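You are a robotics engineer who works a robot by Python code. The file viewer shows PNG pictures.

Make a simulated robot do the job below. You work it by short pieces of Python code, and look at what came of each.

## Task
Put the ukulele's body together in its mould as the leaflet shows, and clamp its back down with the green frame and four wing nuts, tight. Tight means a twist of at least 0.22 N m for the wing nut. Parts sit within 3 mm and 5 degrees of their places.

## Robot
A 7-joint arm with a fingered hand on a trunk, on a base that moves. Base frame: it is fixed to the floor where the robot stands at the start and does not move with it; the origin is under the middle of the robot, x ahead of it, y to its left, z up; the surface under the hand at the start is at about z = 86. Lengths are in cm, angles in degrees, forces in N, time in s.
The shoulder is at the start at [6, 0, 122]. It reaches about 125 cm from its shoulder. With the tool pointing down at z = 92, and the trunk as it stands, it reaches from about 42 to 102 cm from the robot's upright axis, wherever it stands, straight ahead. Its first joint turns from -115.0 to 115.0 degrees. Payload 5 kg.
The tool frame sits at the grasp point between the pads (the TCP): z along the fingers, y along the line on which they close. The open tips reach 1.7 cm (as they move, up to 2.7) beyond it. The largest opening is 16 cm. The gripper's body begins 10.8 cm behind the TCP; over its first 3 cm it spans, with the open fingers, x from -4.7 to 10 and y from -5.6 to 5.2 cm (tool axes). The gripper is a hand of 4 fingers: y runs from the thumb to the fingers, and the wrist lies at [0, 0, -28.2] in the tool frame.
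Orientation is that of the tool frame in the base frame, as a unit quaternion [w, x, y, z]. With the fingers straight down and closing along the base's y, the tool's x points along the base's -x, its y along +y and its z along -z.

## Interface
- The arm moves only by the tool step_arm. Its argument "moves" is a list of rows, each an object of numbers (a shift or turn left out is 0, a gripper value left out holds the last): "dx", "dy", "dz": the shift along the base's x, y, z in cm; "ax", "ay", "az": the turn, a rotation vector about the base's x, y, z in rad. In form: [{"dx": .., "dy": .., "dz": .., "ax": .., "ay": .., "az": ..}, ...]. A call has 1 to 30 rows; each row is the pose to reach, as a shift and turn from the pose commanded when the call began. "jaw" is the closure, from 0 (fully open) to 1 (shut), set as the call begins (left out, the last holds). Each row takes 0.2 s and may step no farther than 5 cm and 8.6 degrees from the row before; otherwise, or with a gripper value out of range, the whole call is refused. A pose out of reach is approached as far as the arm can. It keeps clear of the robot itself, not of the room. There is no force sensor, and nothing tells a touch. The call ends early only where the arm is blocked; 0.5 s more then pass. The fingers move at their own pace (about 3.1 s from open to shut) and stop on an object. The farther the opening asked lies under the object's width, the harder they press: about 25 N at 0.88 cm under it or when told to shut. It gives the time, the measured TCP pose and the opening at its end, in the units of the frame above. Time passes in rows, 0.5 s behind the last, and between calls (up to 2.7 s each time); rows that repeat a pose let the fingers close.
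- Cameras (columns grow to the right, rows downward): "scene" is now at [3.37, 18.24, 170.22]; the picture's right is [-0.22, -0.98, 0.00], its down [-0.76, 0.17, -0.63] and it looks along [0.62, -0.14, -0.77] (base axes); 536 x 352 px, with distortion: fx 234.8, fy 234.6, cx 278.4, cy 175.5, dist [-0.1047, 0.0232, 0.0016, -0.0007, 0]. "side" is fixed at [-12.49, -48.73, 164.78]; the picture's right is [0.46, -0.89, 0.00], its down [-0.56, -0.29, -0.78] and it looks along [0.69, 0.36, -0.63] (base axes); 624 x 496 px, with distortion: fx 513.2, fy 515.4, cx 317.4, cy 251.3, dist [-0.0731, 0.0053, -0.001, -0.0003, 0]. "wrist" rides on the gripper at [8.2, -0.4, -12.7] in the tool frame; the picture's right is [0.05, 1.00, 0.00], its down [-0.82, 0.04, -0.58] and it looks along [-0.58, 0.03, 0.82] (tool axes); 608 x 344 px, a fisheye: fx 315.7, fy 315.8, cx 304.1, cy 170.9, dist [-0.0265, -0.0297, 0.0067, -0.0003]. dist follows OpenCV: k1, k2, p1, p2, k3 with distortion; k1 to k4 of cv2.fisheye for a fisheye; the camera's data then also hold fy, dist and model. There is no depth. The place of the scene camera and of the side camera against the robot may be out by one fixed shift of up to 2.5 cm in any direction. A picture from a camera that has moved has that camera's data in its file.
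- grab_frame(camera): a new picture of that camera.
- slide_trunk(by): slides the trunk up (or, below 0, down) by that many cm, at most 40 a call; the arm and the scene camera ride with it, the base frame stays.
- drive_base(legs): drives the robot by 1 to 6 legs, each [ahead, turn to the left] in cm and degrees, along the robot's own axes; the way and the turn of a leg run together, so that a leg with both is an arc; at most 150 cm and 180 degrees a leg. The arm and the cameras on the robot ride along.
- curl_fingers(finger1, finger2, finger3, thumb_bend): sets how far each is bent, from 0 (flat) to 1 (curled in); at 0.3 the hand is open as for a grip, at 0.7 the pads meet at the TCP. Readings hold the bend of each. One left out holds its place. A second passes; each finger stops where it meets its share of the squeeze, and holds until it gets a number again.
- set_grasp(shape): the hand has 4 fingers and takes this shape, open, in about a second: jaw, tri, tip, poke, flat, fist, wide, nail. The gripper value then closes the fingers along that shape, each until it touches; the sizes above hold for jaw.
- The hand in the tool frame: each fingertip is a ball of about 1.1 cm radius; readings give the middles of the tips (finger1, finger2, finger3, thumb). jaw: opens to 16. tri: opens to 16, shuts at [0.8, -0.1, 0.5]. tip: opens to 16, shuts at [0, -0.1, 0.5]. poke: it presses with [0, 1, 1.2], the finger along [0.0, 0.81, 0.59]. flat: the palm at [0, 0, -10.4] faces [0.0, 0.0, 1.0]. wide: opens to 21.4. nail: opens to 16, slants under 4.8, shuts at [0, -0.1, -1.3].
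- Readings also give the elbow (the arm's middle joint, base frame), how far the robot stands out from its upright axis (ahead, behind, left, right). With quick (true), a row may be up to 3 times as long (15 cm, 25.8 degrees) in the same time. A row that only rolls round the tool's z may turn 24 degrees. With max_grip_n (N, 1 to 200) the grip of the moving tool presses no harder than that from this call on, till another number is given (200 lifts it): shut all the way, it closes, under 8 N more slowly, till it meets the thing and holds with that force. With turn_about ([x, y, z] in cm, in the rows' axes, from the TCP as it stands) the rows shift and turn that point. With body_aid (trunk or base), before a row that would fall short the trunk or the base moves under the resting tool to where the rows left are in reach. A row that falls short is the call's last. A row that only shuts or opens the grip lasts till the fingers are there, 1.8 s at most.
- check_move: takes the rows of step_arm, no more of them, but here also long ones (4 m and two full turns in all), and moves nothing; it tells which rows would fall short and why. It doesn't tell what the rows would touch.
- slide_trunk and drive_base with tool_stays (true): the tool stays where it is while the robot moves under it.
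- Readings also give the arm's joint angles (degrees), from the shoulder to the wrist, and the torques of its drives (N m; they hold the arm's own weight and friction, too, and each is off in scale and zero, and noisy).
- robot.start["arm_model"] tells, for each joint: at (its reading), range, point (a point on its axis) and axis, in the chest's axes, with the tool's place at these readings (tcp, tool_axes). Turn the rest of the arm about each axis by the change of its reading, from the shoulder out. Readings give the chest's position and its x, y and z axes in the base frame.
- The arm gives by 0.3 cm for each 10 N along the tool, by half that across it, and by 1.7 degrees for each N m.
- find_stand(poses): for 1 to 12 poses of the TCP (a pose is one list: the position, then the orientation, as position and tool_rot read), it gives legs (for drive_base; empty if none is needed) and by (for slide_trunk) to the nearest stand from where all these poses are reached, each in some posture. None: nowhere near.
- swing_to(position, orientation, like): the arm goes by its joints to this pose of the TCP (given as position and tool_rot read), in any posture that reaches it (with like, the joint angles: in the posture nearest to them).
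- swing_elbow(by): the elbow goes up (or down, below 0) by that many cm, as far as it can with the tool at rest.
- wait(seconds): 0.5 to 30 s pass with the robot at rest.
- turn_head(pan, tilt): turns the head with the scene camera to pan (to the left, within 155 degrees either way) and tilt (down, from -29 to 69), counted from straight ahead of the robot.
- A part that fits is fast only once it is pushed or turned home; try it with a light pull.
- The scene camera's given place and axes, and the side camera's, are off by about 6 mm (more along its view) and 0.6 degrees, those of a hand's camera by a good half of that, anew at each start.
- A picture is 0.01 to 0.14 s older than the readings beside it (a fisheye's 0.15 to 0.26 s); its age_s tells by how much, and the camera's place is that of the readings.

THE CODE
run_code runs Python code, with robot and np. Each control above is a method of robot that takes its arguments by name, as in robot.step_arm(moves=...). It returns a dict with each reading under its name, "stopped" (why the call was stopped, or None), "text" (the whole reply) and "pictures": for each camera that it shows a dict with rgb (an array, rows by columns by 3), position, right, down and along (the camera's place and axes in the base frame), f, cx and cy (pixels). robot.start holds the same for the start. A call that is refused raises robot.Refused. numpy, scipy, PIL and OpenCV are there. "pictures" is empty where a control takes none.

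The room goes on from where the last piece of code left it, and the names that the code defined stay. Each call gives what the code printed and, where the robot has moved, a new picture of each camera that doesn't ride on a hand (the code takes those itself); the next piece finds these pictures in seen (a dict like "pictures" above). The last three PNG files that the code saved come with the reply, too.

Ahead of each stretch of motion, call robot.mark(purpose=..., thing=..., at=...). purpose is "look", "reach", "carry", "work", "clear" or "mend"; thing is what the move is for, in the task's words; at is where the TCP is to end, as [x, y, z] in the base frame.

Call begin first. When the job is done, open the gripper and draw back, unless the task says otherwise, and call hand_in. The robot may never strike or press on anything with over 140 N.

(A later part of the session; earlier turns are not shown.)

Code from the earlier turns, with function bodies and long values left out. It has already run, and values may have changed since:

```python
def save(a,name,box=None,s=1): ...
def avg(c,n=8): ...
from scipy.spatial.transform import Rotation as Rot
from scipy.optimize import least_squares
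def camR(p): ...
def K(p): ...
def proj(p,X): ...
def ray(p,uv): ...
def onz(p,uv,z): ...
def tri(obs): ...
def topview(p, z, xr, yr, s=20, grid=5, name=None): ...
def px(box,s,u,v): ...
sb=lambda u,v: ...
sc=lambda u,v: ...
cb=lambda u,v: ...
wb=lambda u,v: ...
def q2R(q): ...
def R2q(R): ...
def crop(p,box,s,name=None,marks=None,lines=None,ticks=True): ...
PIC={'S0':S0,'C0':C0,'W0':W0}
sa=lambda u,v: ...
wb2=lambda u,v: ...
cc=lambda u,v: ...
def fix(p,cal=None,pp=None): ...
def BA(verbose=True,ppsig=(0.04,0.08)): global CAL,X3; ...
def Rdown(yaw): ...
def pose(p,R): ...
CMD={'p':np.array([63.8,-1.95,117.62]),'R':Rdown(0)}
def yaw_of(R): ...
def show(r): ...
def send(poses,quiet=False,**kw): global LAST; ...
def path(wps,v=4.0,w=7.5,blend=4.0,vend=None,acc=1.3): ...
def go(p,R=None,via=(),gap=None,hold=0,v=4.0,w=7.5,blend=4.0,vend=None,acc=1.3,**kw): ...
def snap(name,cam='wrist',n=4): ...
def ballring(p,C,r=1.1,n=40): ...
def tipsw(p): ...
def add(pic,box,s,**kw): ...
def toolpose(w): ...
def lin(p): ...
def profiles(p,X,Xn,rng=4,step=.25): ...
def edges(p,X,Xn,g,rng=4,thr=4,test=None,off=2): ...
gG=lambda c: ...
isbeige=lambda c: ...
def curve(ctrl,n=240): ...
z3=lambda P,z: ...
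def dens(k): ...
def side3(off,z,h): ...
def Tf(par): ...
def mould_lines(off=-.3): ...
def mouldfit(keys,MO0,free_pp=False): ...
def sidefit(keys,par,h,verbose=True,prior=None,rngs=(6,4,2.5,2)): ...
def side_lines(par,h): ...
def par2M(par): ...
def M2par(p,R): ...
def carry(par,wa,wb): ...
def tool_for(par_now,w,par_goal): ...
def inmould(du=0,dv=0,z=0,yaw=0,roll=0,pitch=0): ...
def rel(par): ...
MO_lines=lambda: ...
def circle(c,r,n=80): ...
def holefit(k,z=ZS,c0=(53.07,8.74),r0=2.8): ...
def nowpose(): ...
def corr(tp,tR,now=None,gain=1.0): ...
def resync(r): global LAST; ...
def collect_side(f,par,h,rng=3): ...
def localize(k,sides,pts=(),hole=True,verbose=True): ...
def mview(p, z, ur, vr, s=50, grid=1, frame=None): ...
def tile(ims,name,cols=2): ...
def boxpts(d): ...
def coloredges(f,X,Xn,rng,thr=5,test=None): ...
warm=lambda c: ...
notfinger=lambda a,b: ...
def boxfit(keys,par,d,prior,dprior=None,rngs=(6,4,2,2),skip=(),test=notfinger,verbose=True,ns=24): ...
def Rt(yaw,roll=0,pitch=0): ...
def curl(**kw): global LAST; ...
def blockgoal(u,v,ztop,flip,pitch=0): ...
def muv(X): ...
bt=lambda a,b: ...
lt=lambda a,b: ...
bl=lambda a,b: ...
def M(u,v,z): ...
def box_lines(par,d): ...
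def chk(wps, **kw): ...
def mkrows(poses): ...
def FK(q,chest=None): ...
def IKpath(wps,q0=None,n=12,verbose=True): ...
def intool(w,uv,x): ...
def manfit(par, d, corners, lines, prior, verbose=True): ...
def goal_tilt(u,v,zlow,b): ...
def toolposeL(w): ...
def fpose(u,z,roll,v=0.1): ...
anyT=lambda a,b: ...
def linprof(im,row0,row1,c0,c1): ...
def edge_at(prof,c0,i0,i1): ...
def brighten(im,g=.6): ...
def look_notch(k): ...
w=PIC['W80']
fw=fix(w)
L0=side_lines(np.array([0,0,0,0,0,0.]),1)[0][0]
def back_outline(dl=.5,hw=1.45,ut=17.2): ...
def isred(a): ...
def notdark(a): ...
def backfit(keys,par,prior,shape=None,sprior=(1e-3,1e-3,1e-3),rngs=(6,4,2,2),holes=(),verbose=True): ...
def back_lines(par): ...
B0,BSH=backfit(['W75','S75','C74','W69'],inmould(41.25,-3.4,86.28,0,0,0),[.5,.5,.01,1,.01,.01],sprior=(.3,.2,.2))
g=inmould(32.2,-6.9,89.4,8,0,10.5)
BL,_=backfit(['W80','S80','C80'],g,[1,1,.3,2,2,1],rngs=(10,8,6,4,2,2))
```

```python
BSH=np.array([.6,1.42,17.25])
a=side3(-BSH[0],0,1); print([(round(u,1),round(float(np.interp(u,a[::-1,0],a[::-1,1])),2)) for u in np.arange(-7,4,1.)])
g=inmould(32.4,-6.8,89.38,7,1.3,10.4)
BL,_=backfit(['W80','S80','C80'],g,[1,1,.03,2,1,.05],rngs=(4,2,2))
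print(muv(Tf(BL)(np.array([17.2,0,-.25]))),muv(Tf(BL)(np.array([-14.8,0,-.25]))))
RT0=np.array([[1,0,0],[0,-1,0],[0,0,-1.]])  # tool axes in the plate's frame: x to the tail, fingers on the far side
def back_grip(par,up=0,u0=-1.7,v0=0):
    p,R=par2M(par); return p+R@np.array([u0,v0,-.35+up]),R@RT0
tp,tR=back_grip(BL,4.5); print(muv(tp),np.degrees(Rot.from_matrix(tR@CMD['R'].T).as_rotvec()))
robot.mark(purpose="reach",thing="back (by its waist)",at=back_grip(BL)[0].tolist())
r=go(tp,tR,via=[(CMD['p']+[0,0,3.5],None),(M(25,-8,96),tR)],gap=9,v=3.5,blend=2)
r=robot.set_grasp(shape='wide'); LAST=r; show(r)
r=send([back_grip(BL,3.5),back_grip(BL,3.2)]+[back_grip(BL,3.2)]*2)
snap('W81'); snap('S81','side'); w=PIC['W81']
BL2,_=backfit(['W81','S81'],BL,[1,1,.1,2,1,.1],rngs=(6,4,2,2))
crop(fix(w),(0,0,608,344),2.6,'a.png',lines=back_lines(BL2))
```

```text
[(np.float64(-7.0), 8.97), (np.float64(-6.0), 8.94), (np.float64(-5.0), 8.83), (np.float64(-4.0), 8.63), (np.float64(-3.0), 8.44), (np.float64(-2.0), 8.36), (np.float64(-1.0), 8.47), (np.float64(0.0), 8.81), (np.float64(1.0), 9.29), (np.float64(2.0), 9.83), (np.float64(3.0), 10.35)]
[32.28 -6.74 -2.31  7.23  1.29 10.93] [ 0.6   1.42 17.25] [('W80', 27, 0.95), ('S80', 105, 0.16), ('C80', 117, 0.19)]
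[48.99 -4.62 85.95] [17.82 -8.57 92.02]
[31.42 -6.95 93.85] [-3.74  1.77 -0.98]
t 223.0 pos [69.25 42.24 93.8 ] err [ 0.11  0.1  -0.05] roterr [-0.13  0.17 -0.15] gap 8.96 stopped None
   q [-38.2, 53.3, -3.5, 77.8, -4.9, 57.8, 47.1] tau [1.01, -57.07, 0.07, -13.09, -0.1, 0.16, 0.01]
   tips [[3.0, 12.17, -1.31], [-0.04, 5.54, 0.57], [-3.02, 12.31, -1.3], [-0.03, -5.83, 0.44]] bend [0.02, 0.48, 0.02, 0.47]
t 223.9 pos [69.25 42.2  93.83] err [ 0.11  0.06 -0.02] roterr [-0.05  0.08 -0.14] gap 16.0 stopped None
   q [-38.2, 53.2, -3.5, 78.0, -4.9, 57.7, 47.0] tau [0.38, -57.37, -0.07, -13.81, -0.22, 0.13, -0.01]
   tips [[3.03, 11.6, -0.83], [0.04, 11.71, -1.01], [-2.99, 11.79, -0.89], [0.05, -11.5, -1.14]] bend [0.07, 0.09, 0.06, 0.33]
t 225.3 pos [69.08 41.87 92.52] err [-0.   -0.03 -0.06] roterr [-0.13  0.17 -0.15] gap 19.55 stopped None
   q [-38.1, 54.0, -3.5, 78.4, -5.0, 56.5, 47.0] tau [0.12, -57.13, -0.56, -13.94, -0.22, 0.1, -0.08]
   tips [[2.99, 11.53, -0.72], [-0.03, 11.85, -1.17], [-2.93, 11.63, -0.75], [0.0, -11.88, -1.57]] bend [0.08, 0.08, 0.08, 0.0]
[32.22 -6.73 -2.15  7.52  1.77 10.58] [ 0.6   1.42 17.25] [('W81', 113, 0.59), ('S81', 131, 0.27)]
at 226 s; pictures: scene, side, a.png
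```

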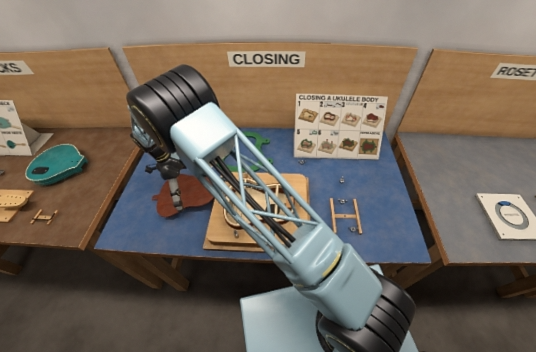

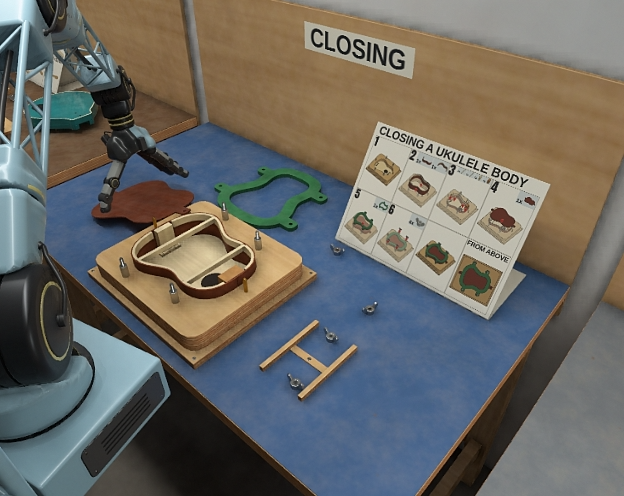

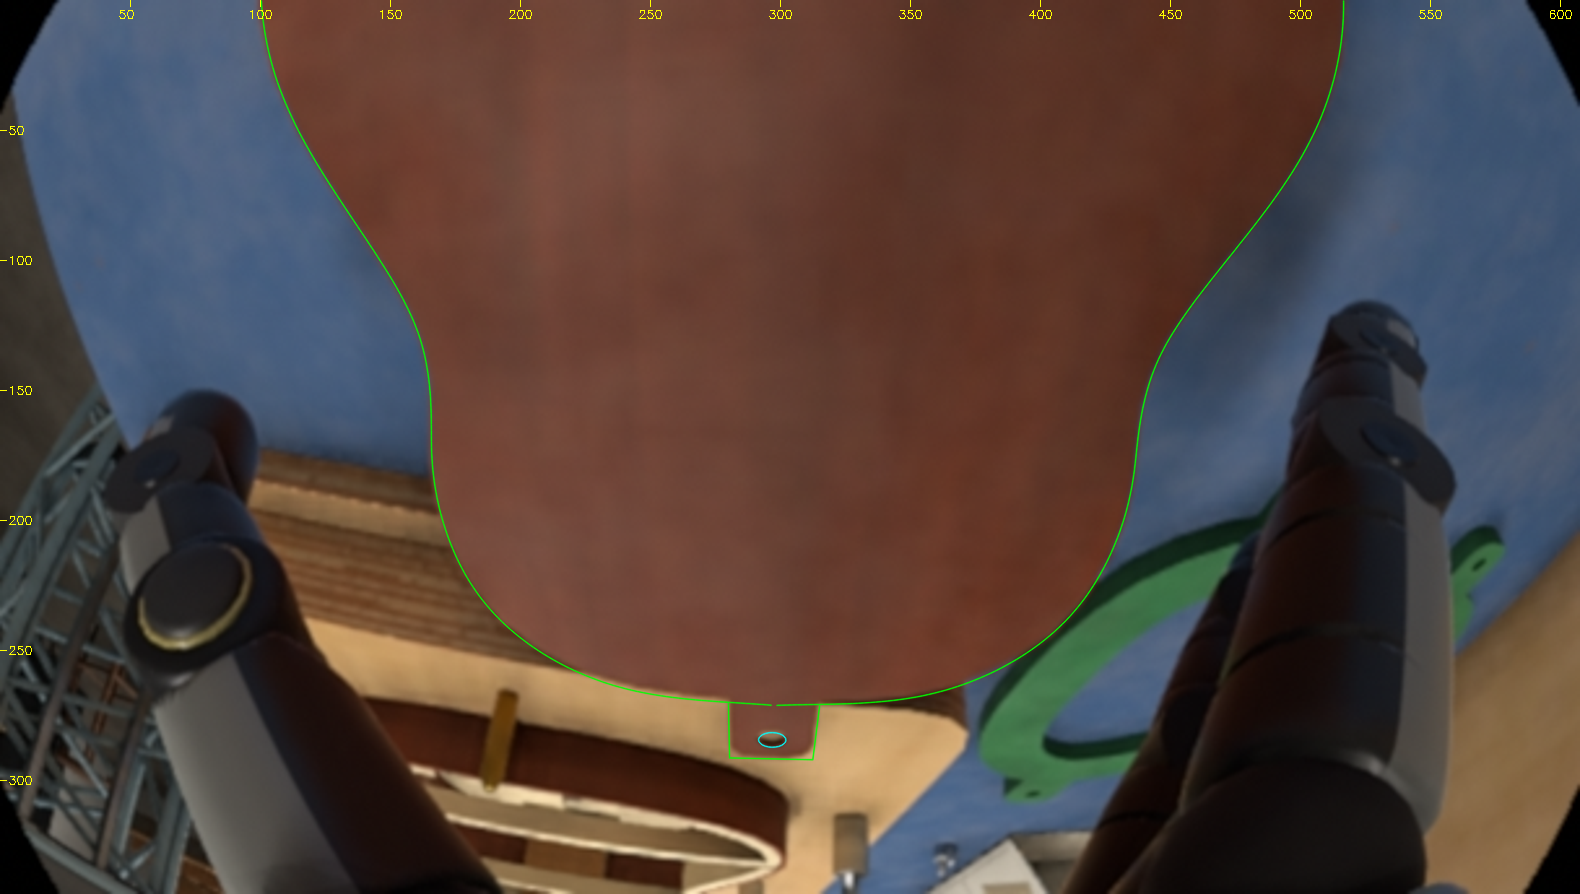

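```python
BLm=(BL+BL2)/2; BLm[2]=89.52
tp,tR=back_grip(BLm,0,-2.1,-.3)
r=go(tp,tR,v=1.6,vend=.4)
r=send([(tp,tR)],jaw=.36,max_grip_n=18)
r=send([(tp,tR)]*3)
snap('W82'); snap('S82','side'); w=PIC['W82']
BL3,_=backfit(['W82','S82'],BL2,[1,1,.1,2,1,.1],rngs=(8,6,4,2,2))
T=tipsw(w); p,R=par2M(BL3); print((T-p)@R)
crop(fix(w),(0,0,608,344),2.6,'a.png',lines=back_lines(BL3))
crop(fix(PIC['S82']),(80,145,230,245),8,'b.png',lines=back_lines(BL3))
```

```text
t 229.7 pos [69.24 40.83 89.53] err [ 0.08 -0.02 -0.03] roterr [-0.26 -0.13 -0.25] gap 19.55 stopped None
   q [-37.6, 55.7, -3.6, 79.4, -5.0, 53.7, 46.8] tau [-0.11, -57.4, -0.83, -12.12, -0.12, 0.18, -0.02]
   tips [[2.99, 11.53, -0.72], [-0.03, 11.85, -1.17], [-2.93, 11.63, -0.75], [0.0, -11.88, -1.57]] bend [0.08, 0.08, 0.08, 0.0]
t 230.8 pos [69.27 40.86 89.49] err [ 0.11  0.01 -0.07] roterr [-0.33 -0.03 -0.09] gap 17.54 stopped None
   q [-37.6, 55.7, -3.6, 79.2, -5.0, 53.8, 46.8] tau [0.11, -57.59, 0.57, -13.99, -0.24, 0.25, -0.02]
   tips [[3.06, 9.52, 0.36], [-0.1, 9.03, 0.63], [-3.0, 8.27, 0.58], [-0.01, -10.93, -0.66]] bend [0.27, 0.3, 0.34, 0.0]
t 232.2 pos [69.21 41.08 90.16] err [0.05 0.23 0.6 ] roterr [ 0.31  1.14 -0.22] gap 13.75 stopped None
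   q [-36.6, 55.7, -2.8, 78.2, -4.2, 55.4, 45.6] tau [-0.64, -43.82, 2.15, -5.55, 0.22, 0.24, 0.2]
   tips [[3.02, 7.55, 0.67], [-0.03, 6.04, 0.74], [-2.96, 6.52, 0.6], [-0.01, -9.08, 0.51]] bend [0.37, 0.45, 0.43, 0.31]
[32.58 -5.22 -1.59  6.29 -6.99 10.43] [ 0.6   1.42 17.25] [('W82', 79, 0.5), ('S82', 52, 0.49)]
[[ 0.82 -9.02 -2.58]
 [-2.25 -7.58 -2.39]
 [-5.17 -8.13 -2.33]
 [-2.51  7.29  0.33]]
at 232 s; pictures: scene, side, a.png, b.png
```

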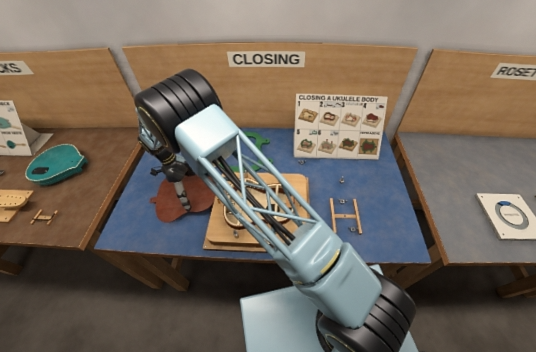

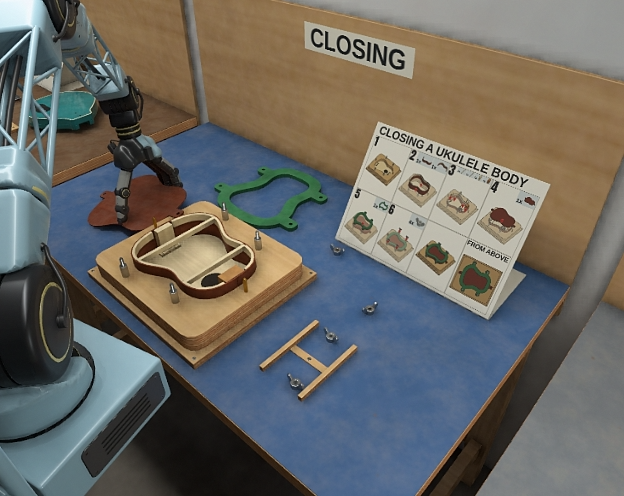

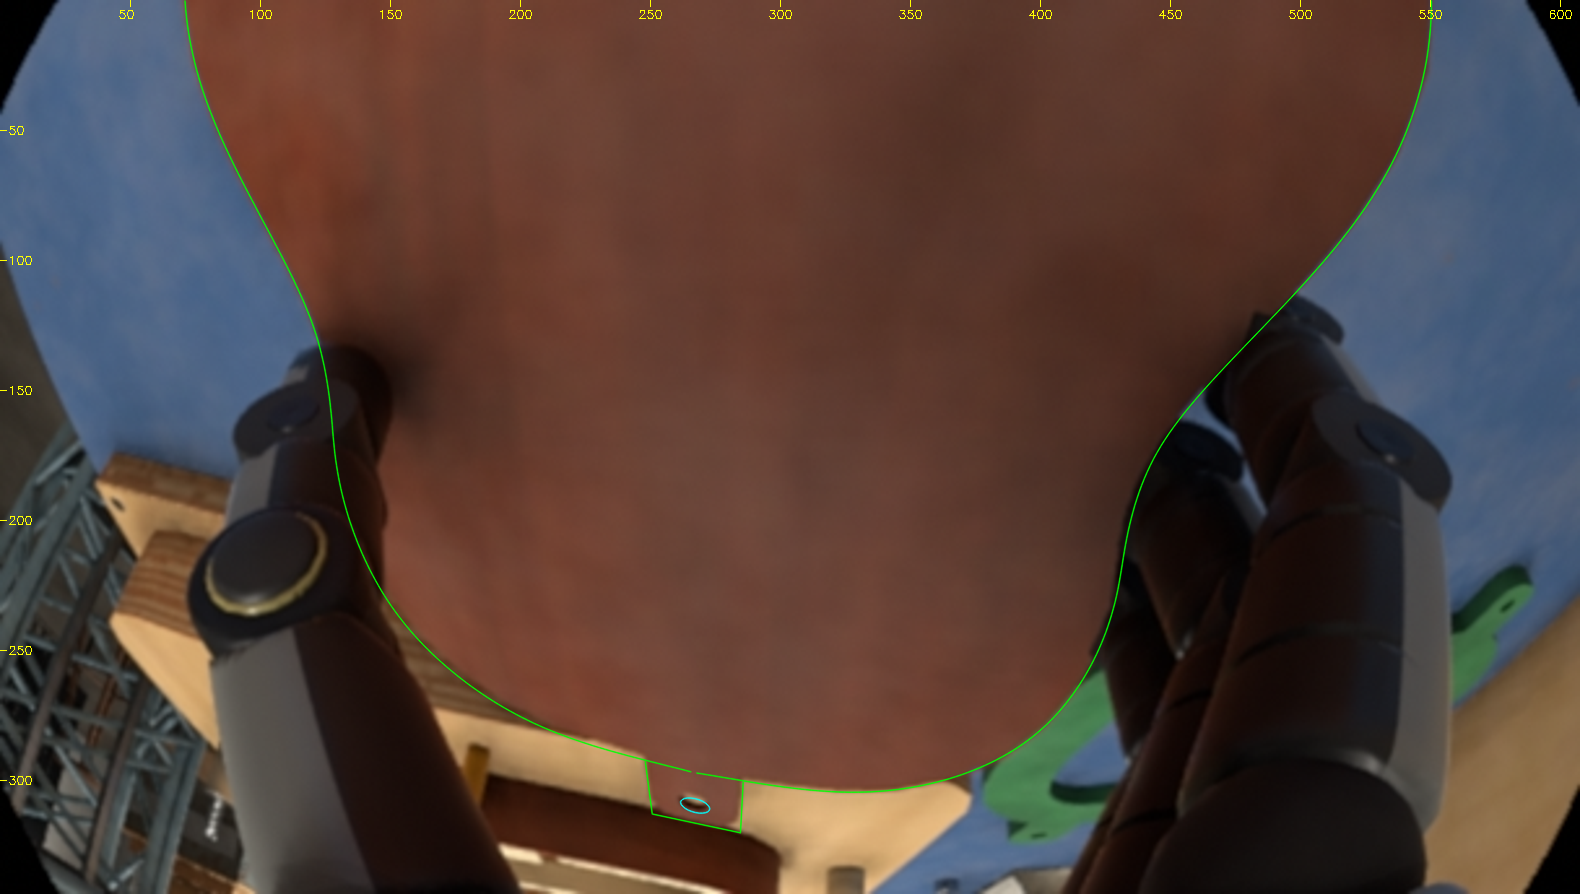

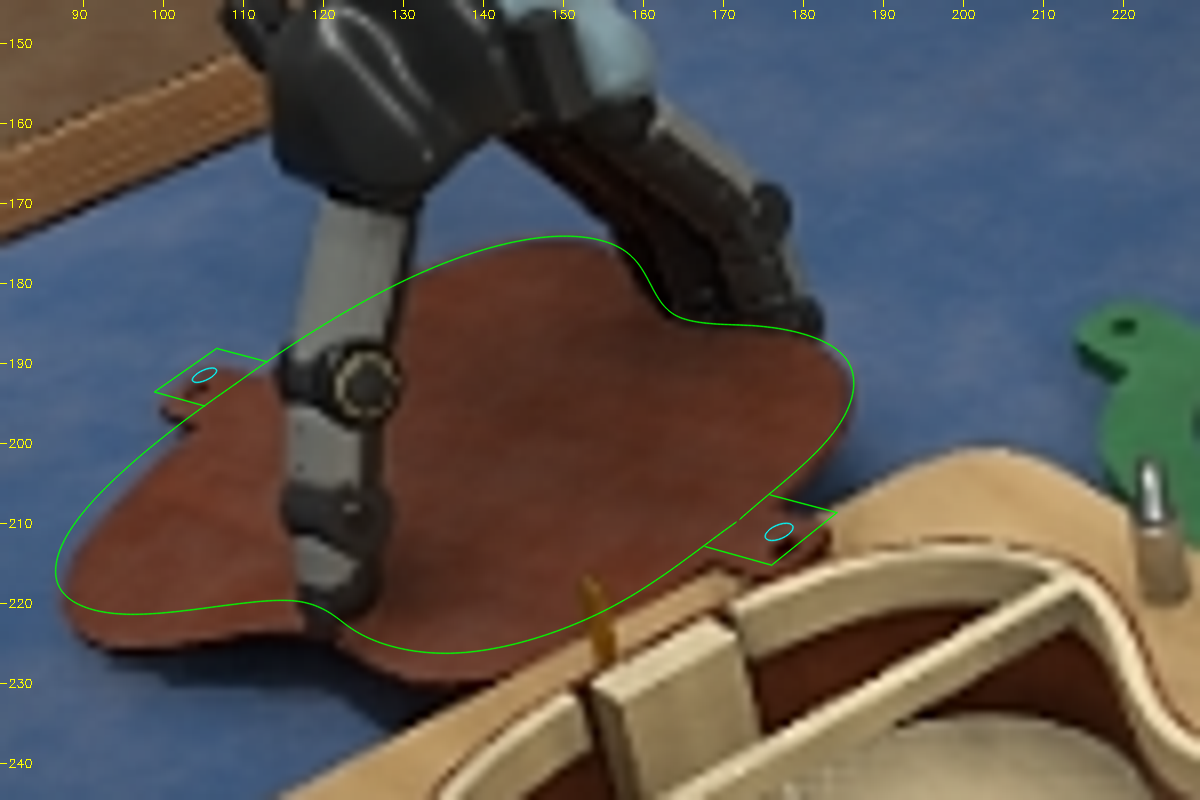

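```python
robot.mark(purpose="mend",thing="back (thumb landed on top of it)",at=CMD['p'].tolist())
p0=CMD['p'].copy()
r=send([(p0+[0,0,z],CMD['R']) for z in(.4,.6,.6,.6,.6,.6,.5,.4,.3,.3,.3)],jaw=0.0)
snap('W83'); snap('S83','side'); snap('C83','scene'); w=PIC['W83']
g=inmould(32.3,-5.3,89.5,6.5,1,10.6)
BL4,_=backfit(['W83','S83','C83'],g,[1,1,.1,2,2,.1],rngs=(10,8,6,4,2,2))
T=tipsw(w); p,R=par2M(BL4); print((T-p)@R)
crop(fix(w),(0,0,608,344),2.6,'a.png',lines=back_lines(BL4))
crop(fix(PIC['S83']),(80,145,230,245),8,'b.png',lines=back_lines(BL4))
```

```text
t 234.6 pos [69.23 41.04 89.82] err [ 0.07  0.19 -0.04] roterr [ 0.16 -0.07 -0.18] gap 21.38 stopped None
   q [-37.3, 55.4, -3.4, 79.4, -4.8, 53.9, 46.4] tau [1.1, -57.79, -0.73, -12.88, -0.08, 0.19, -0.05]
   tips [[2.98, 11.92, -1.25], [0.0, 11.69, -1.08], [-3.06, 11.75, -1.08], [0.03, -11.99, -1.61]] bend [0.07, 0.09, 0.08, 0.0]
[32.2  -4.94 -2.25  6.93  1.53 10.54] [ 0.6   1.42 17.25] [('W83', 115, 0.59), ('S83', 139, 0.29), ('C83', 97, 0.23)]
[[  0.92 -14.04   1.24]
 [ -2.06 -13.83   1.07]
 [ -5.12 -13.9    1.07]
 [ -2.13   9.86   1.56]]
at 235 s; pictures: scene, side, a.png, b.png
```

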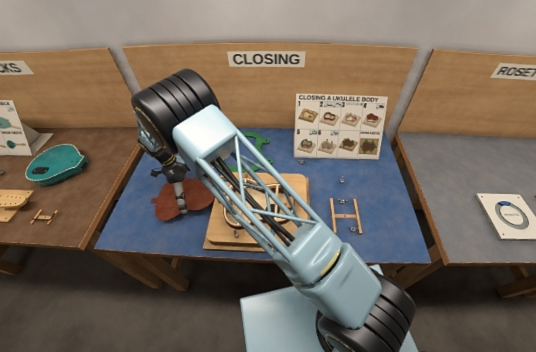

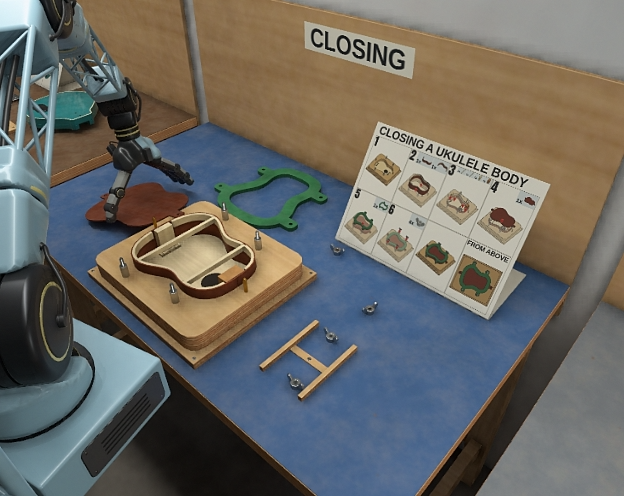

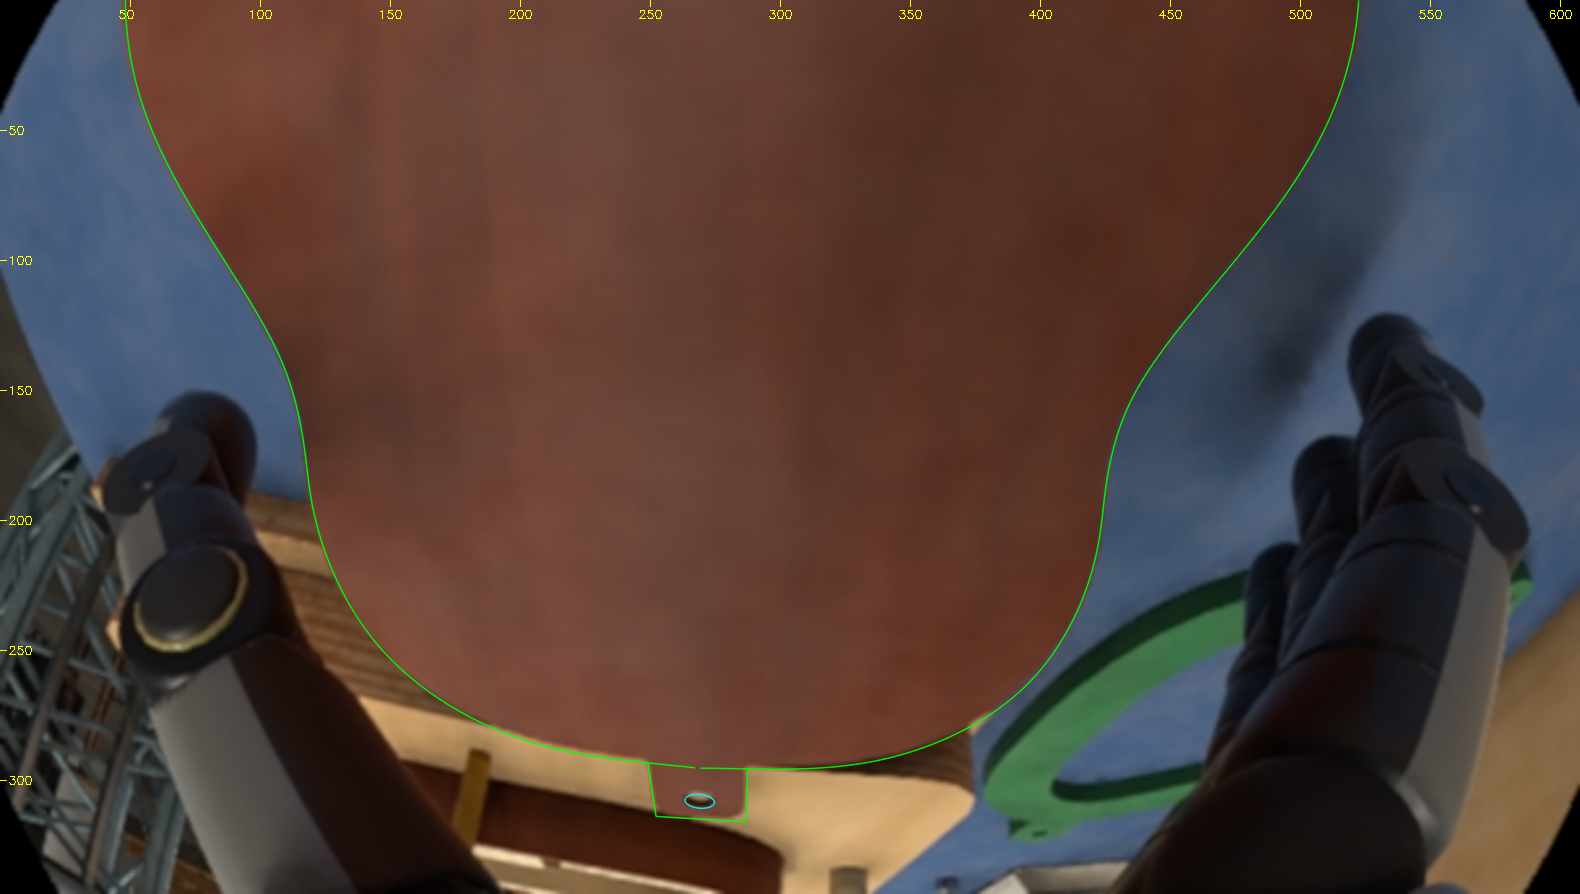

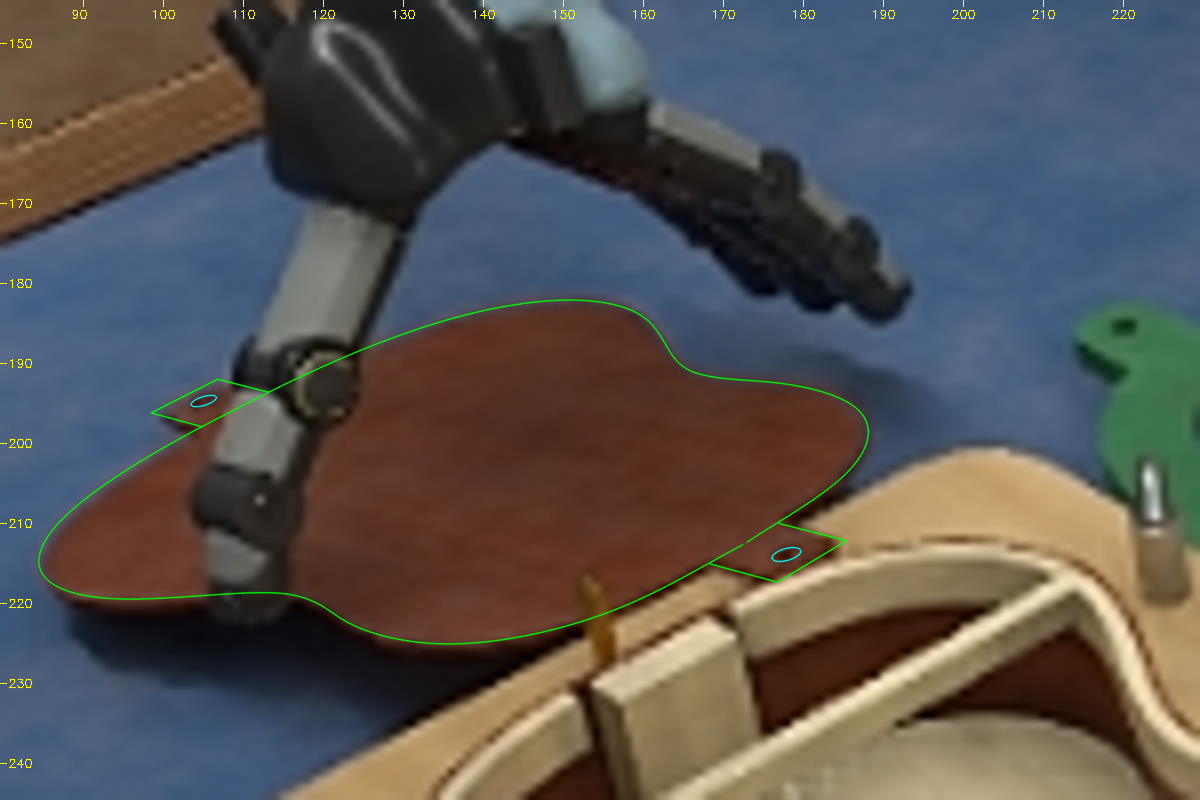

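```python
tp,tR=back_grip(BL4,-.35,-2.1,0.0)
r=go(tp,tR,v=1.2,vend=.4)
r=robot.curl_fingers(finger1=0.15,finger2=0.215,finger3=0.18,thumb_bend=0.22); LAST=r; show(r)
r=send([(tp,tR)]*2)
snap('W84'); snap('S84','side'); w=PIC['W84']
BL5,_=backfit(['W84','S84'],BL4,[1,1,.1,2,2,.1],rngs=(6,4,2,2))
T=toolpose(w)[0]+w['tips']@toolpose(w)[1].T; p,R=par2M(BL5); print((T-p)@R)
crop(fix(w),(0,0,608,344),2.6,'a.png',lines=back_lines(BL5))
```

```text
t 235.8 pos [67.19 41.25 89.11] err [ 0.11  0.01 -0.11] roterr [-0.15  0.01 -0.15] gap 21.38 stopped None
   q [-38.6, 54.6, -3.5, 82.2, -4.6, 51.9, 48.0] tau [-0.22, -55.58, -0.39, -13.52, -0.17, 0.24, 0.05]
   tips [[2.98, 11.92, -1.25], [0.0, 11.69, -1.08], [-3.06, 11.75, -1.08], [0.03, -11.99, -1.61]] bend [0.07, 0.09, 0.08, 0.0]
t 237.1 pos [67.08 41.27 89.07] err [-0.    0.03 -0.15] roterr [-0.31  0.02 -0.15] gap 20.04 stopped None
   q [-38.5, 54.6, -3.5, 82.3, -4.6, 51.9, 48.0] tau [-0.39, -56.7, -0.33, -13.23, -0.16, 0.1, -0.01]
   tips [[3.0, 10.96, -0.24], [-0.11, 10.35, 0.09], [-2.96, 10.58, -0.19], [-0.03, -10.35, -0.12]] bend [0.15, 0.21, 0.18, 0.22]
t 237.5 pos [67.08 41.27 89.07] err [-0.    0.03 -0.15] roterr [-0.31  0.02 -0.15] gap 19.99 stopped None
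   q [-38.5, 54.6, -3.5, 82.3, -4.6, 51.9, 48.0] tau [-0.03, -57.15, -0.16, -12.57, -0.24, 0.15, 0.05]
   tips [[3.0, 10.96, -0.24], [0.0, 10.27, 0.09], [-2.96, 10.58, -0.19], [-0.03, -10.35, -0.12]] bend [0.15, 0.21, 0.18, 0.22]
[32.12 -4.89 -2.19  7.32  0.74 10.52] [ 0.6   1.42 17.25] [('W84', 76, 0.58), ('S84', 97, 0.27)]
[[  0.72 -10.85  -0.76]
 [ -2.28 -10.13  -1.07]
 [ -5.24 -10.42  -0.78]
 [ -2.13  10.48  -0.57]]
at 238 s; pictures: scene, side, a.png
```

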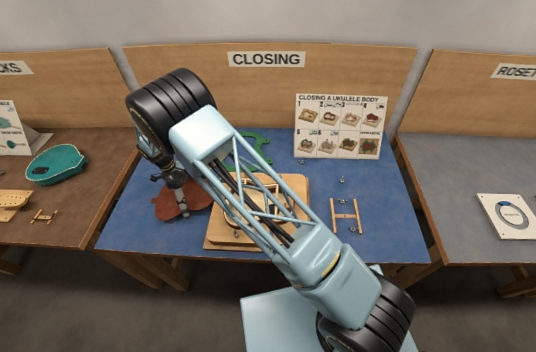

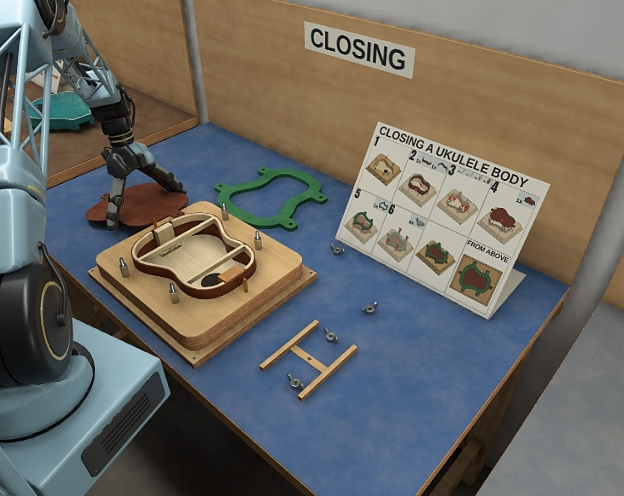

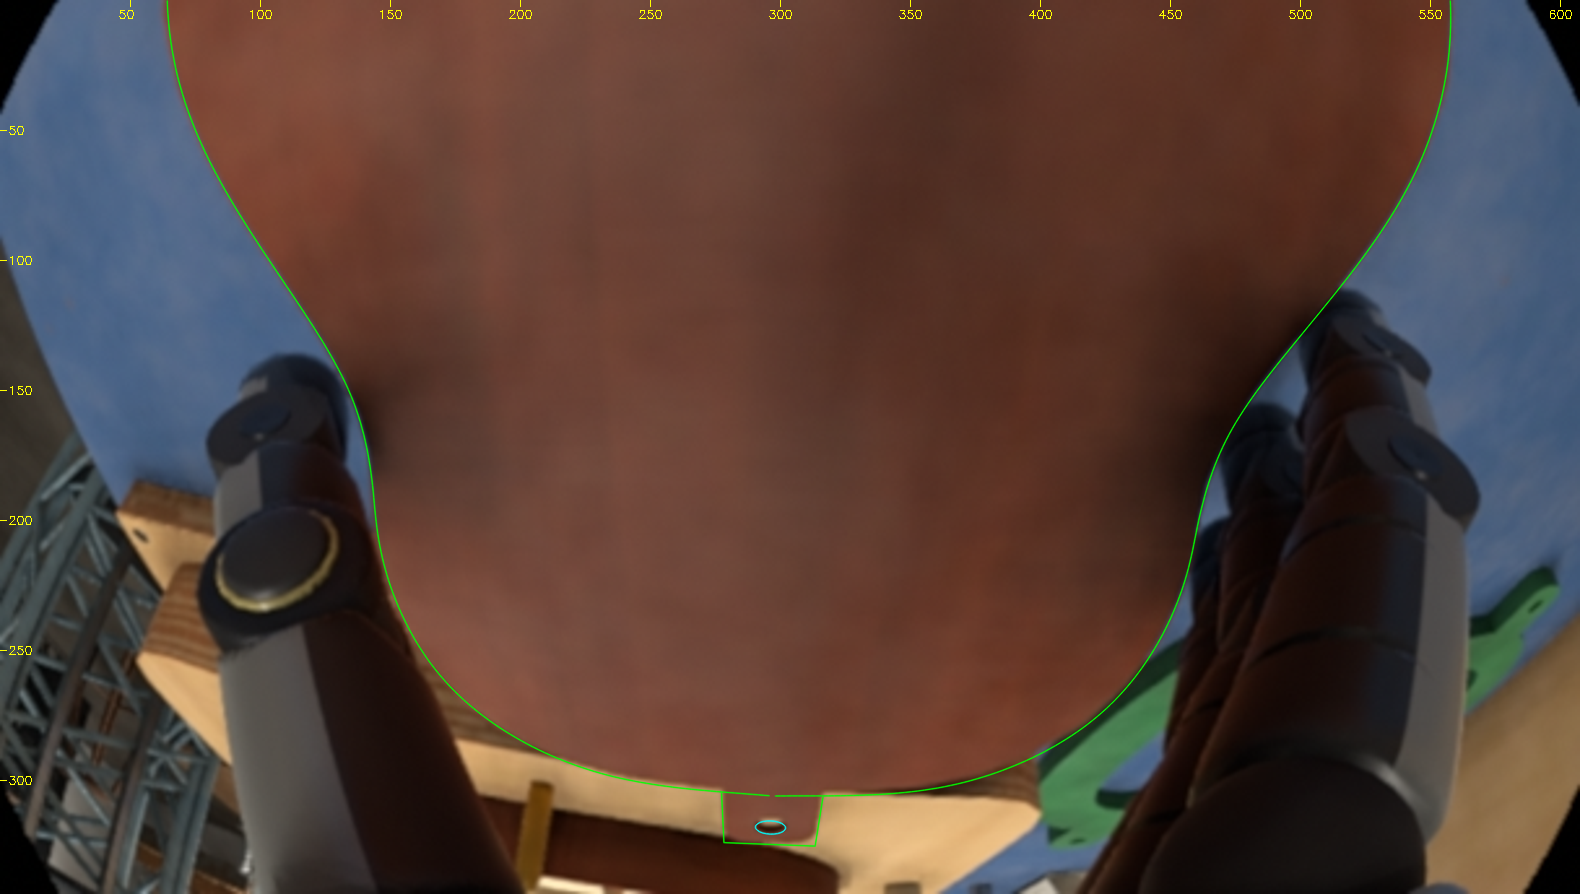

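```python
r=robot.curl_fingers(finger1=0.255,finger2=0.33,finger3=0.29,thumb_bend=0.35); LAST=r; show(r)
r=send([(tp,tR)]*5)
snap('W85'); snap('S85','side'); w=PIC['W85']
BL6,_=backfit(['W85','S85'],BL5,[1,1,.1,2,2,.1],rngs=(6,4,2,2))
T=toolpose(w)[0]+w['tips']@toolpose(w)[1].T; p,R=par2M(BL6); print((T-p)@R)
crop(fix(w),(0,0,608,344),2.6,'a.png',lines=back_lines(BL6))
```

```text
t 238.8 pos [67.08 41.27 89.07] err [-0.    0.03 -0.15] roterr [-0.31  0.02 -0.15] gap 19.47 stopped None
   q [-38.5, 54.6, -3.5, 82.3, -4.6, 51.9, 48.0] tau [0.88, -55.86, -0.06, -12.47, -0.21, -0.01, 0.05]
   tips [[3.0, 9.44, 0.41], [0.02, 8.76, 0.63], [-2.97, 9.09, 0.61], [0.04, -11.24, -0.82]] bend [0.27, 0.32, 0.3, 0.01]
t 240.0 pos [67.08 41.27 89.07] err [-0.    0.03 -0.15] roterr [-0.31  0.02 -0.15] gap 19.82 stopped None
   q [-38.5, 54.6, -3.5, 82.3, -4.6, 51.9, 48.0] tau [1.64, -56.61, -0.48, -12.25, -0.34, 0.15, -0.05]
   tips [[2.99, 9.59, 0.37], [0.01, 8.49, 0.58], [-3.0, 9.25, 0.51], [0.05, -11.42, -1.06]] bend [0.25, 0.33, 0.28, 0.0]
[32.11 -3.76 -2.17  8.48  1.18 10.52] [ 0.6   1.42 17.25] [('W85', 56, 0.72), ('S85', 95, 0.45)]
[[  0.37 -10.62  -1.34]
 [ -2.58  -9.43  -1.53]
 [ -5.61 -10.1   -1.46]
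 [ -1.96  10.45   0.31]]
at 240 s; pictures: scene, side, a.png
```

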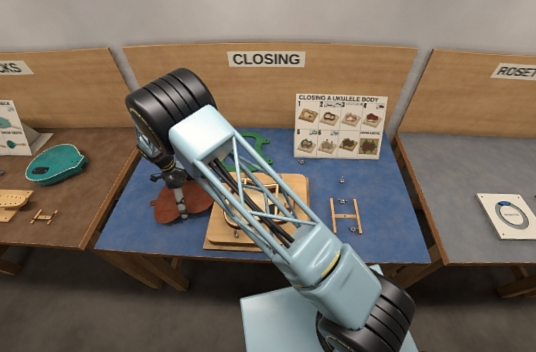

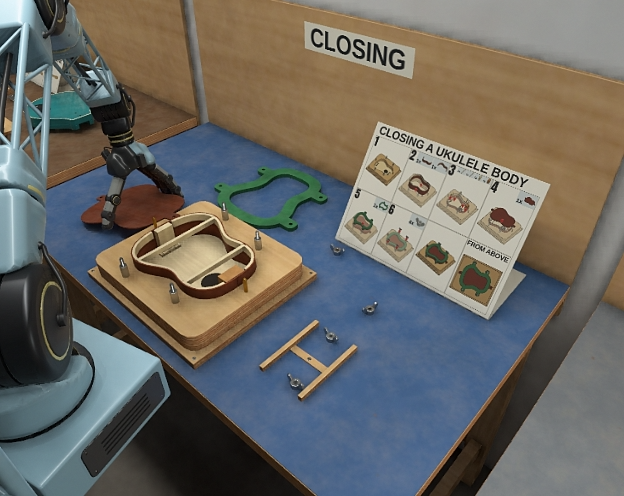

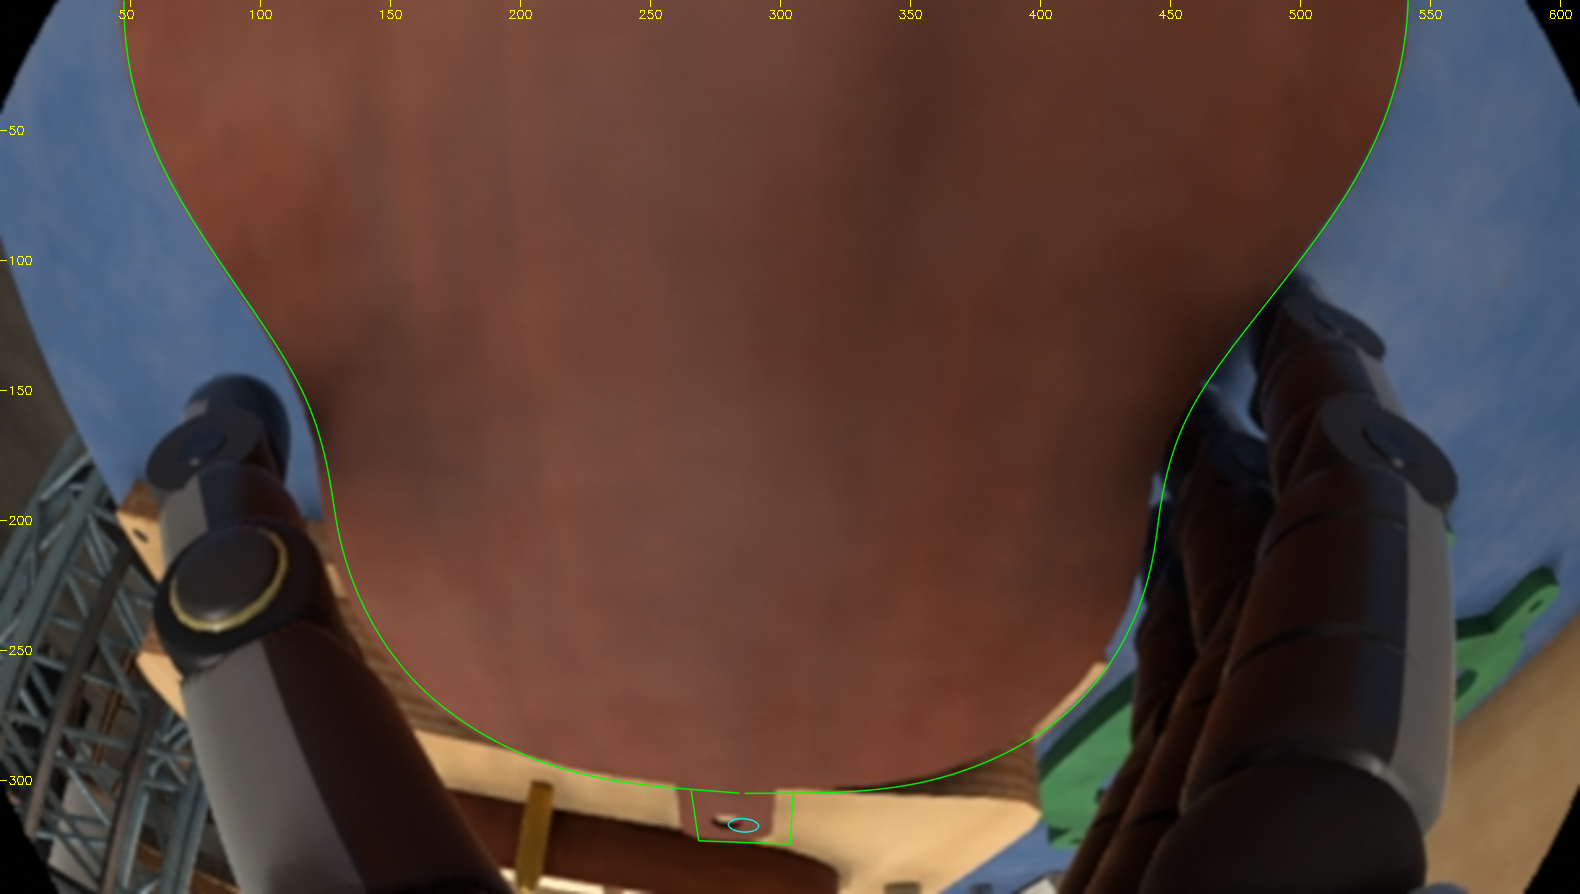

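```python
print(LAST['text'])
rr=robot.grab_frame(camera='wrist'); print(rr['text'])
snap('W86'); snap('S86','side'); w=PIC['W86']
BL7,_=backfit(['W86','S86'],BL6+[0,0,0,-1,0,0],[1,1,.1,3,2,.1],rngs=(10,8,6,4,2,2),holes=[('W86',-16.03,(279.5,316.3))])
T=toolpose(w)[0]+w['tips']@toolpose(w)[1].T; p,R=par2M(BL7); print((T-p)@R)
tile([brighten(crop(fix(PIC[k]),(40,110,170,270),5)) for k in('W83','W84','W86')],'a.png',cols=3)
tile([brighten(crop(fix(PIC[k]),(90,150,150,235),10)) for k in('S83','S84','S86')],'b.png',cols=3)
```

```text
t: 240.0
position: [67.08, 41.27, 89.07]
tool_rot: [0.052, 0.753, 0.651, -0.08]
finger_gap: 19.82
shape: fingers
bend: [0.25, 0.33, 0.28, 0.0]
fingertips: [[2.99, 9.59, 0.37], [0.01, 8.49, 0.58], [-3.0, 9.25, 0.51], [0.05, -11.42, -1.06]]
joint angles: [-38.5, 54.6, -3.5, 82.3, -4.6, 51.9, 48.0]
joint torques: [1.64, -56.61, -0.48, -12.25, -0.34, 0.15, -0.05]
elbow: [40.01, 26.71, 147.59]
joints allow a turn about the tool's z of: [160.0, -250.0]
trunk travel left (down, up): [-57.5, 41.5]
robot x, y, heading: [0.16, -0.38, 0.4]
stands out: [78.5, 31.0, 54.2, 35.0]
chest position: [0.17, -0.03, 122.16]
chest axes: [[1.0, 0.0051, -0.0001], [-0.0051, 1.0, -0.0003], [0.0001, 0.0003, 1.0]]
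head pan, tilt: [-12.6, 50.7]
taken
[32.13 -3.66 -2.18  7.05  1.45 10.5 ] [ 0.6   1.42 17.25] [('W86', 90, 0.59), ('S86', 88, 0.35)]
[[  0.59 -10.71  -1.24]
 [ -2.38  -9.59  -1.43]
 [ -5.39 -10.34  -1.35]
 [ -2.25  10.32   0.22]]
at 240 s; pictures: a.png, b.png
```

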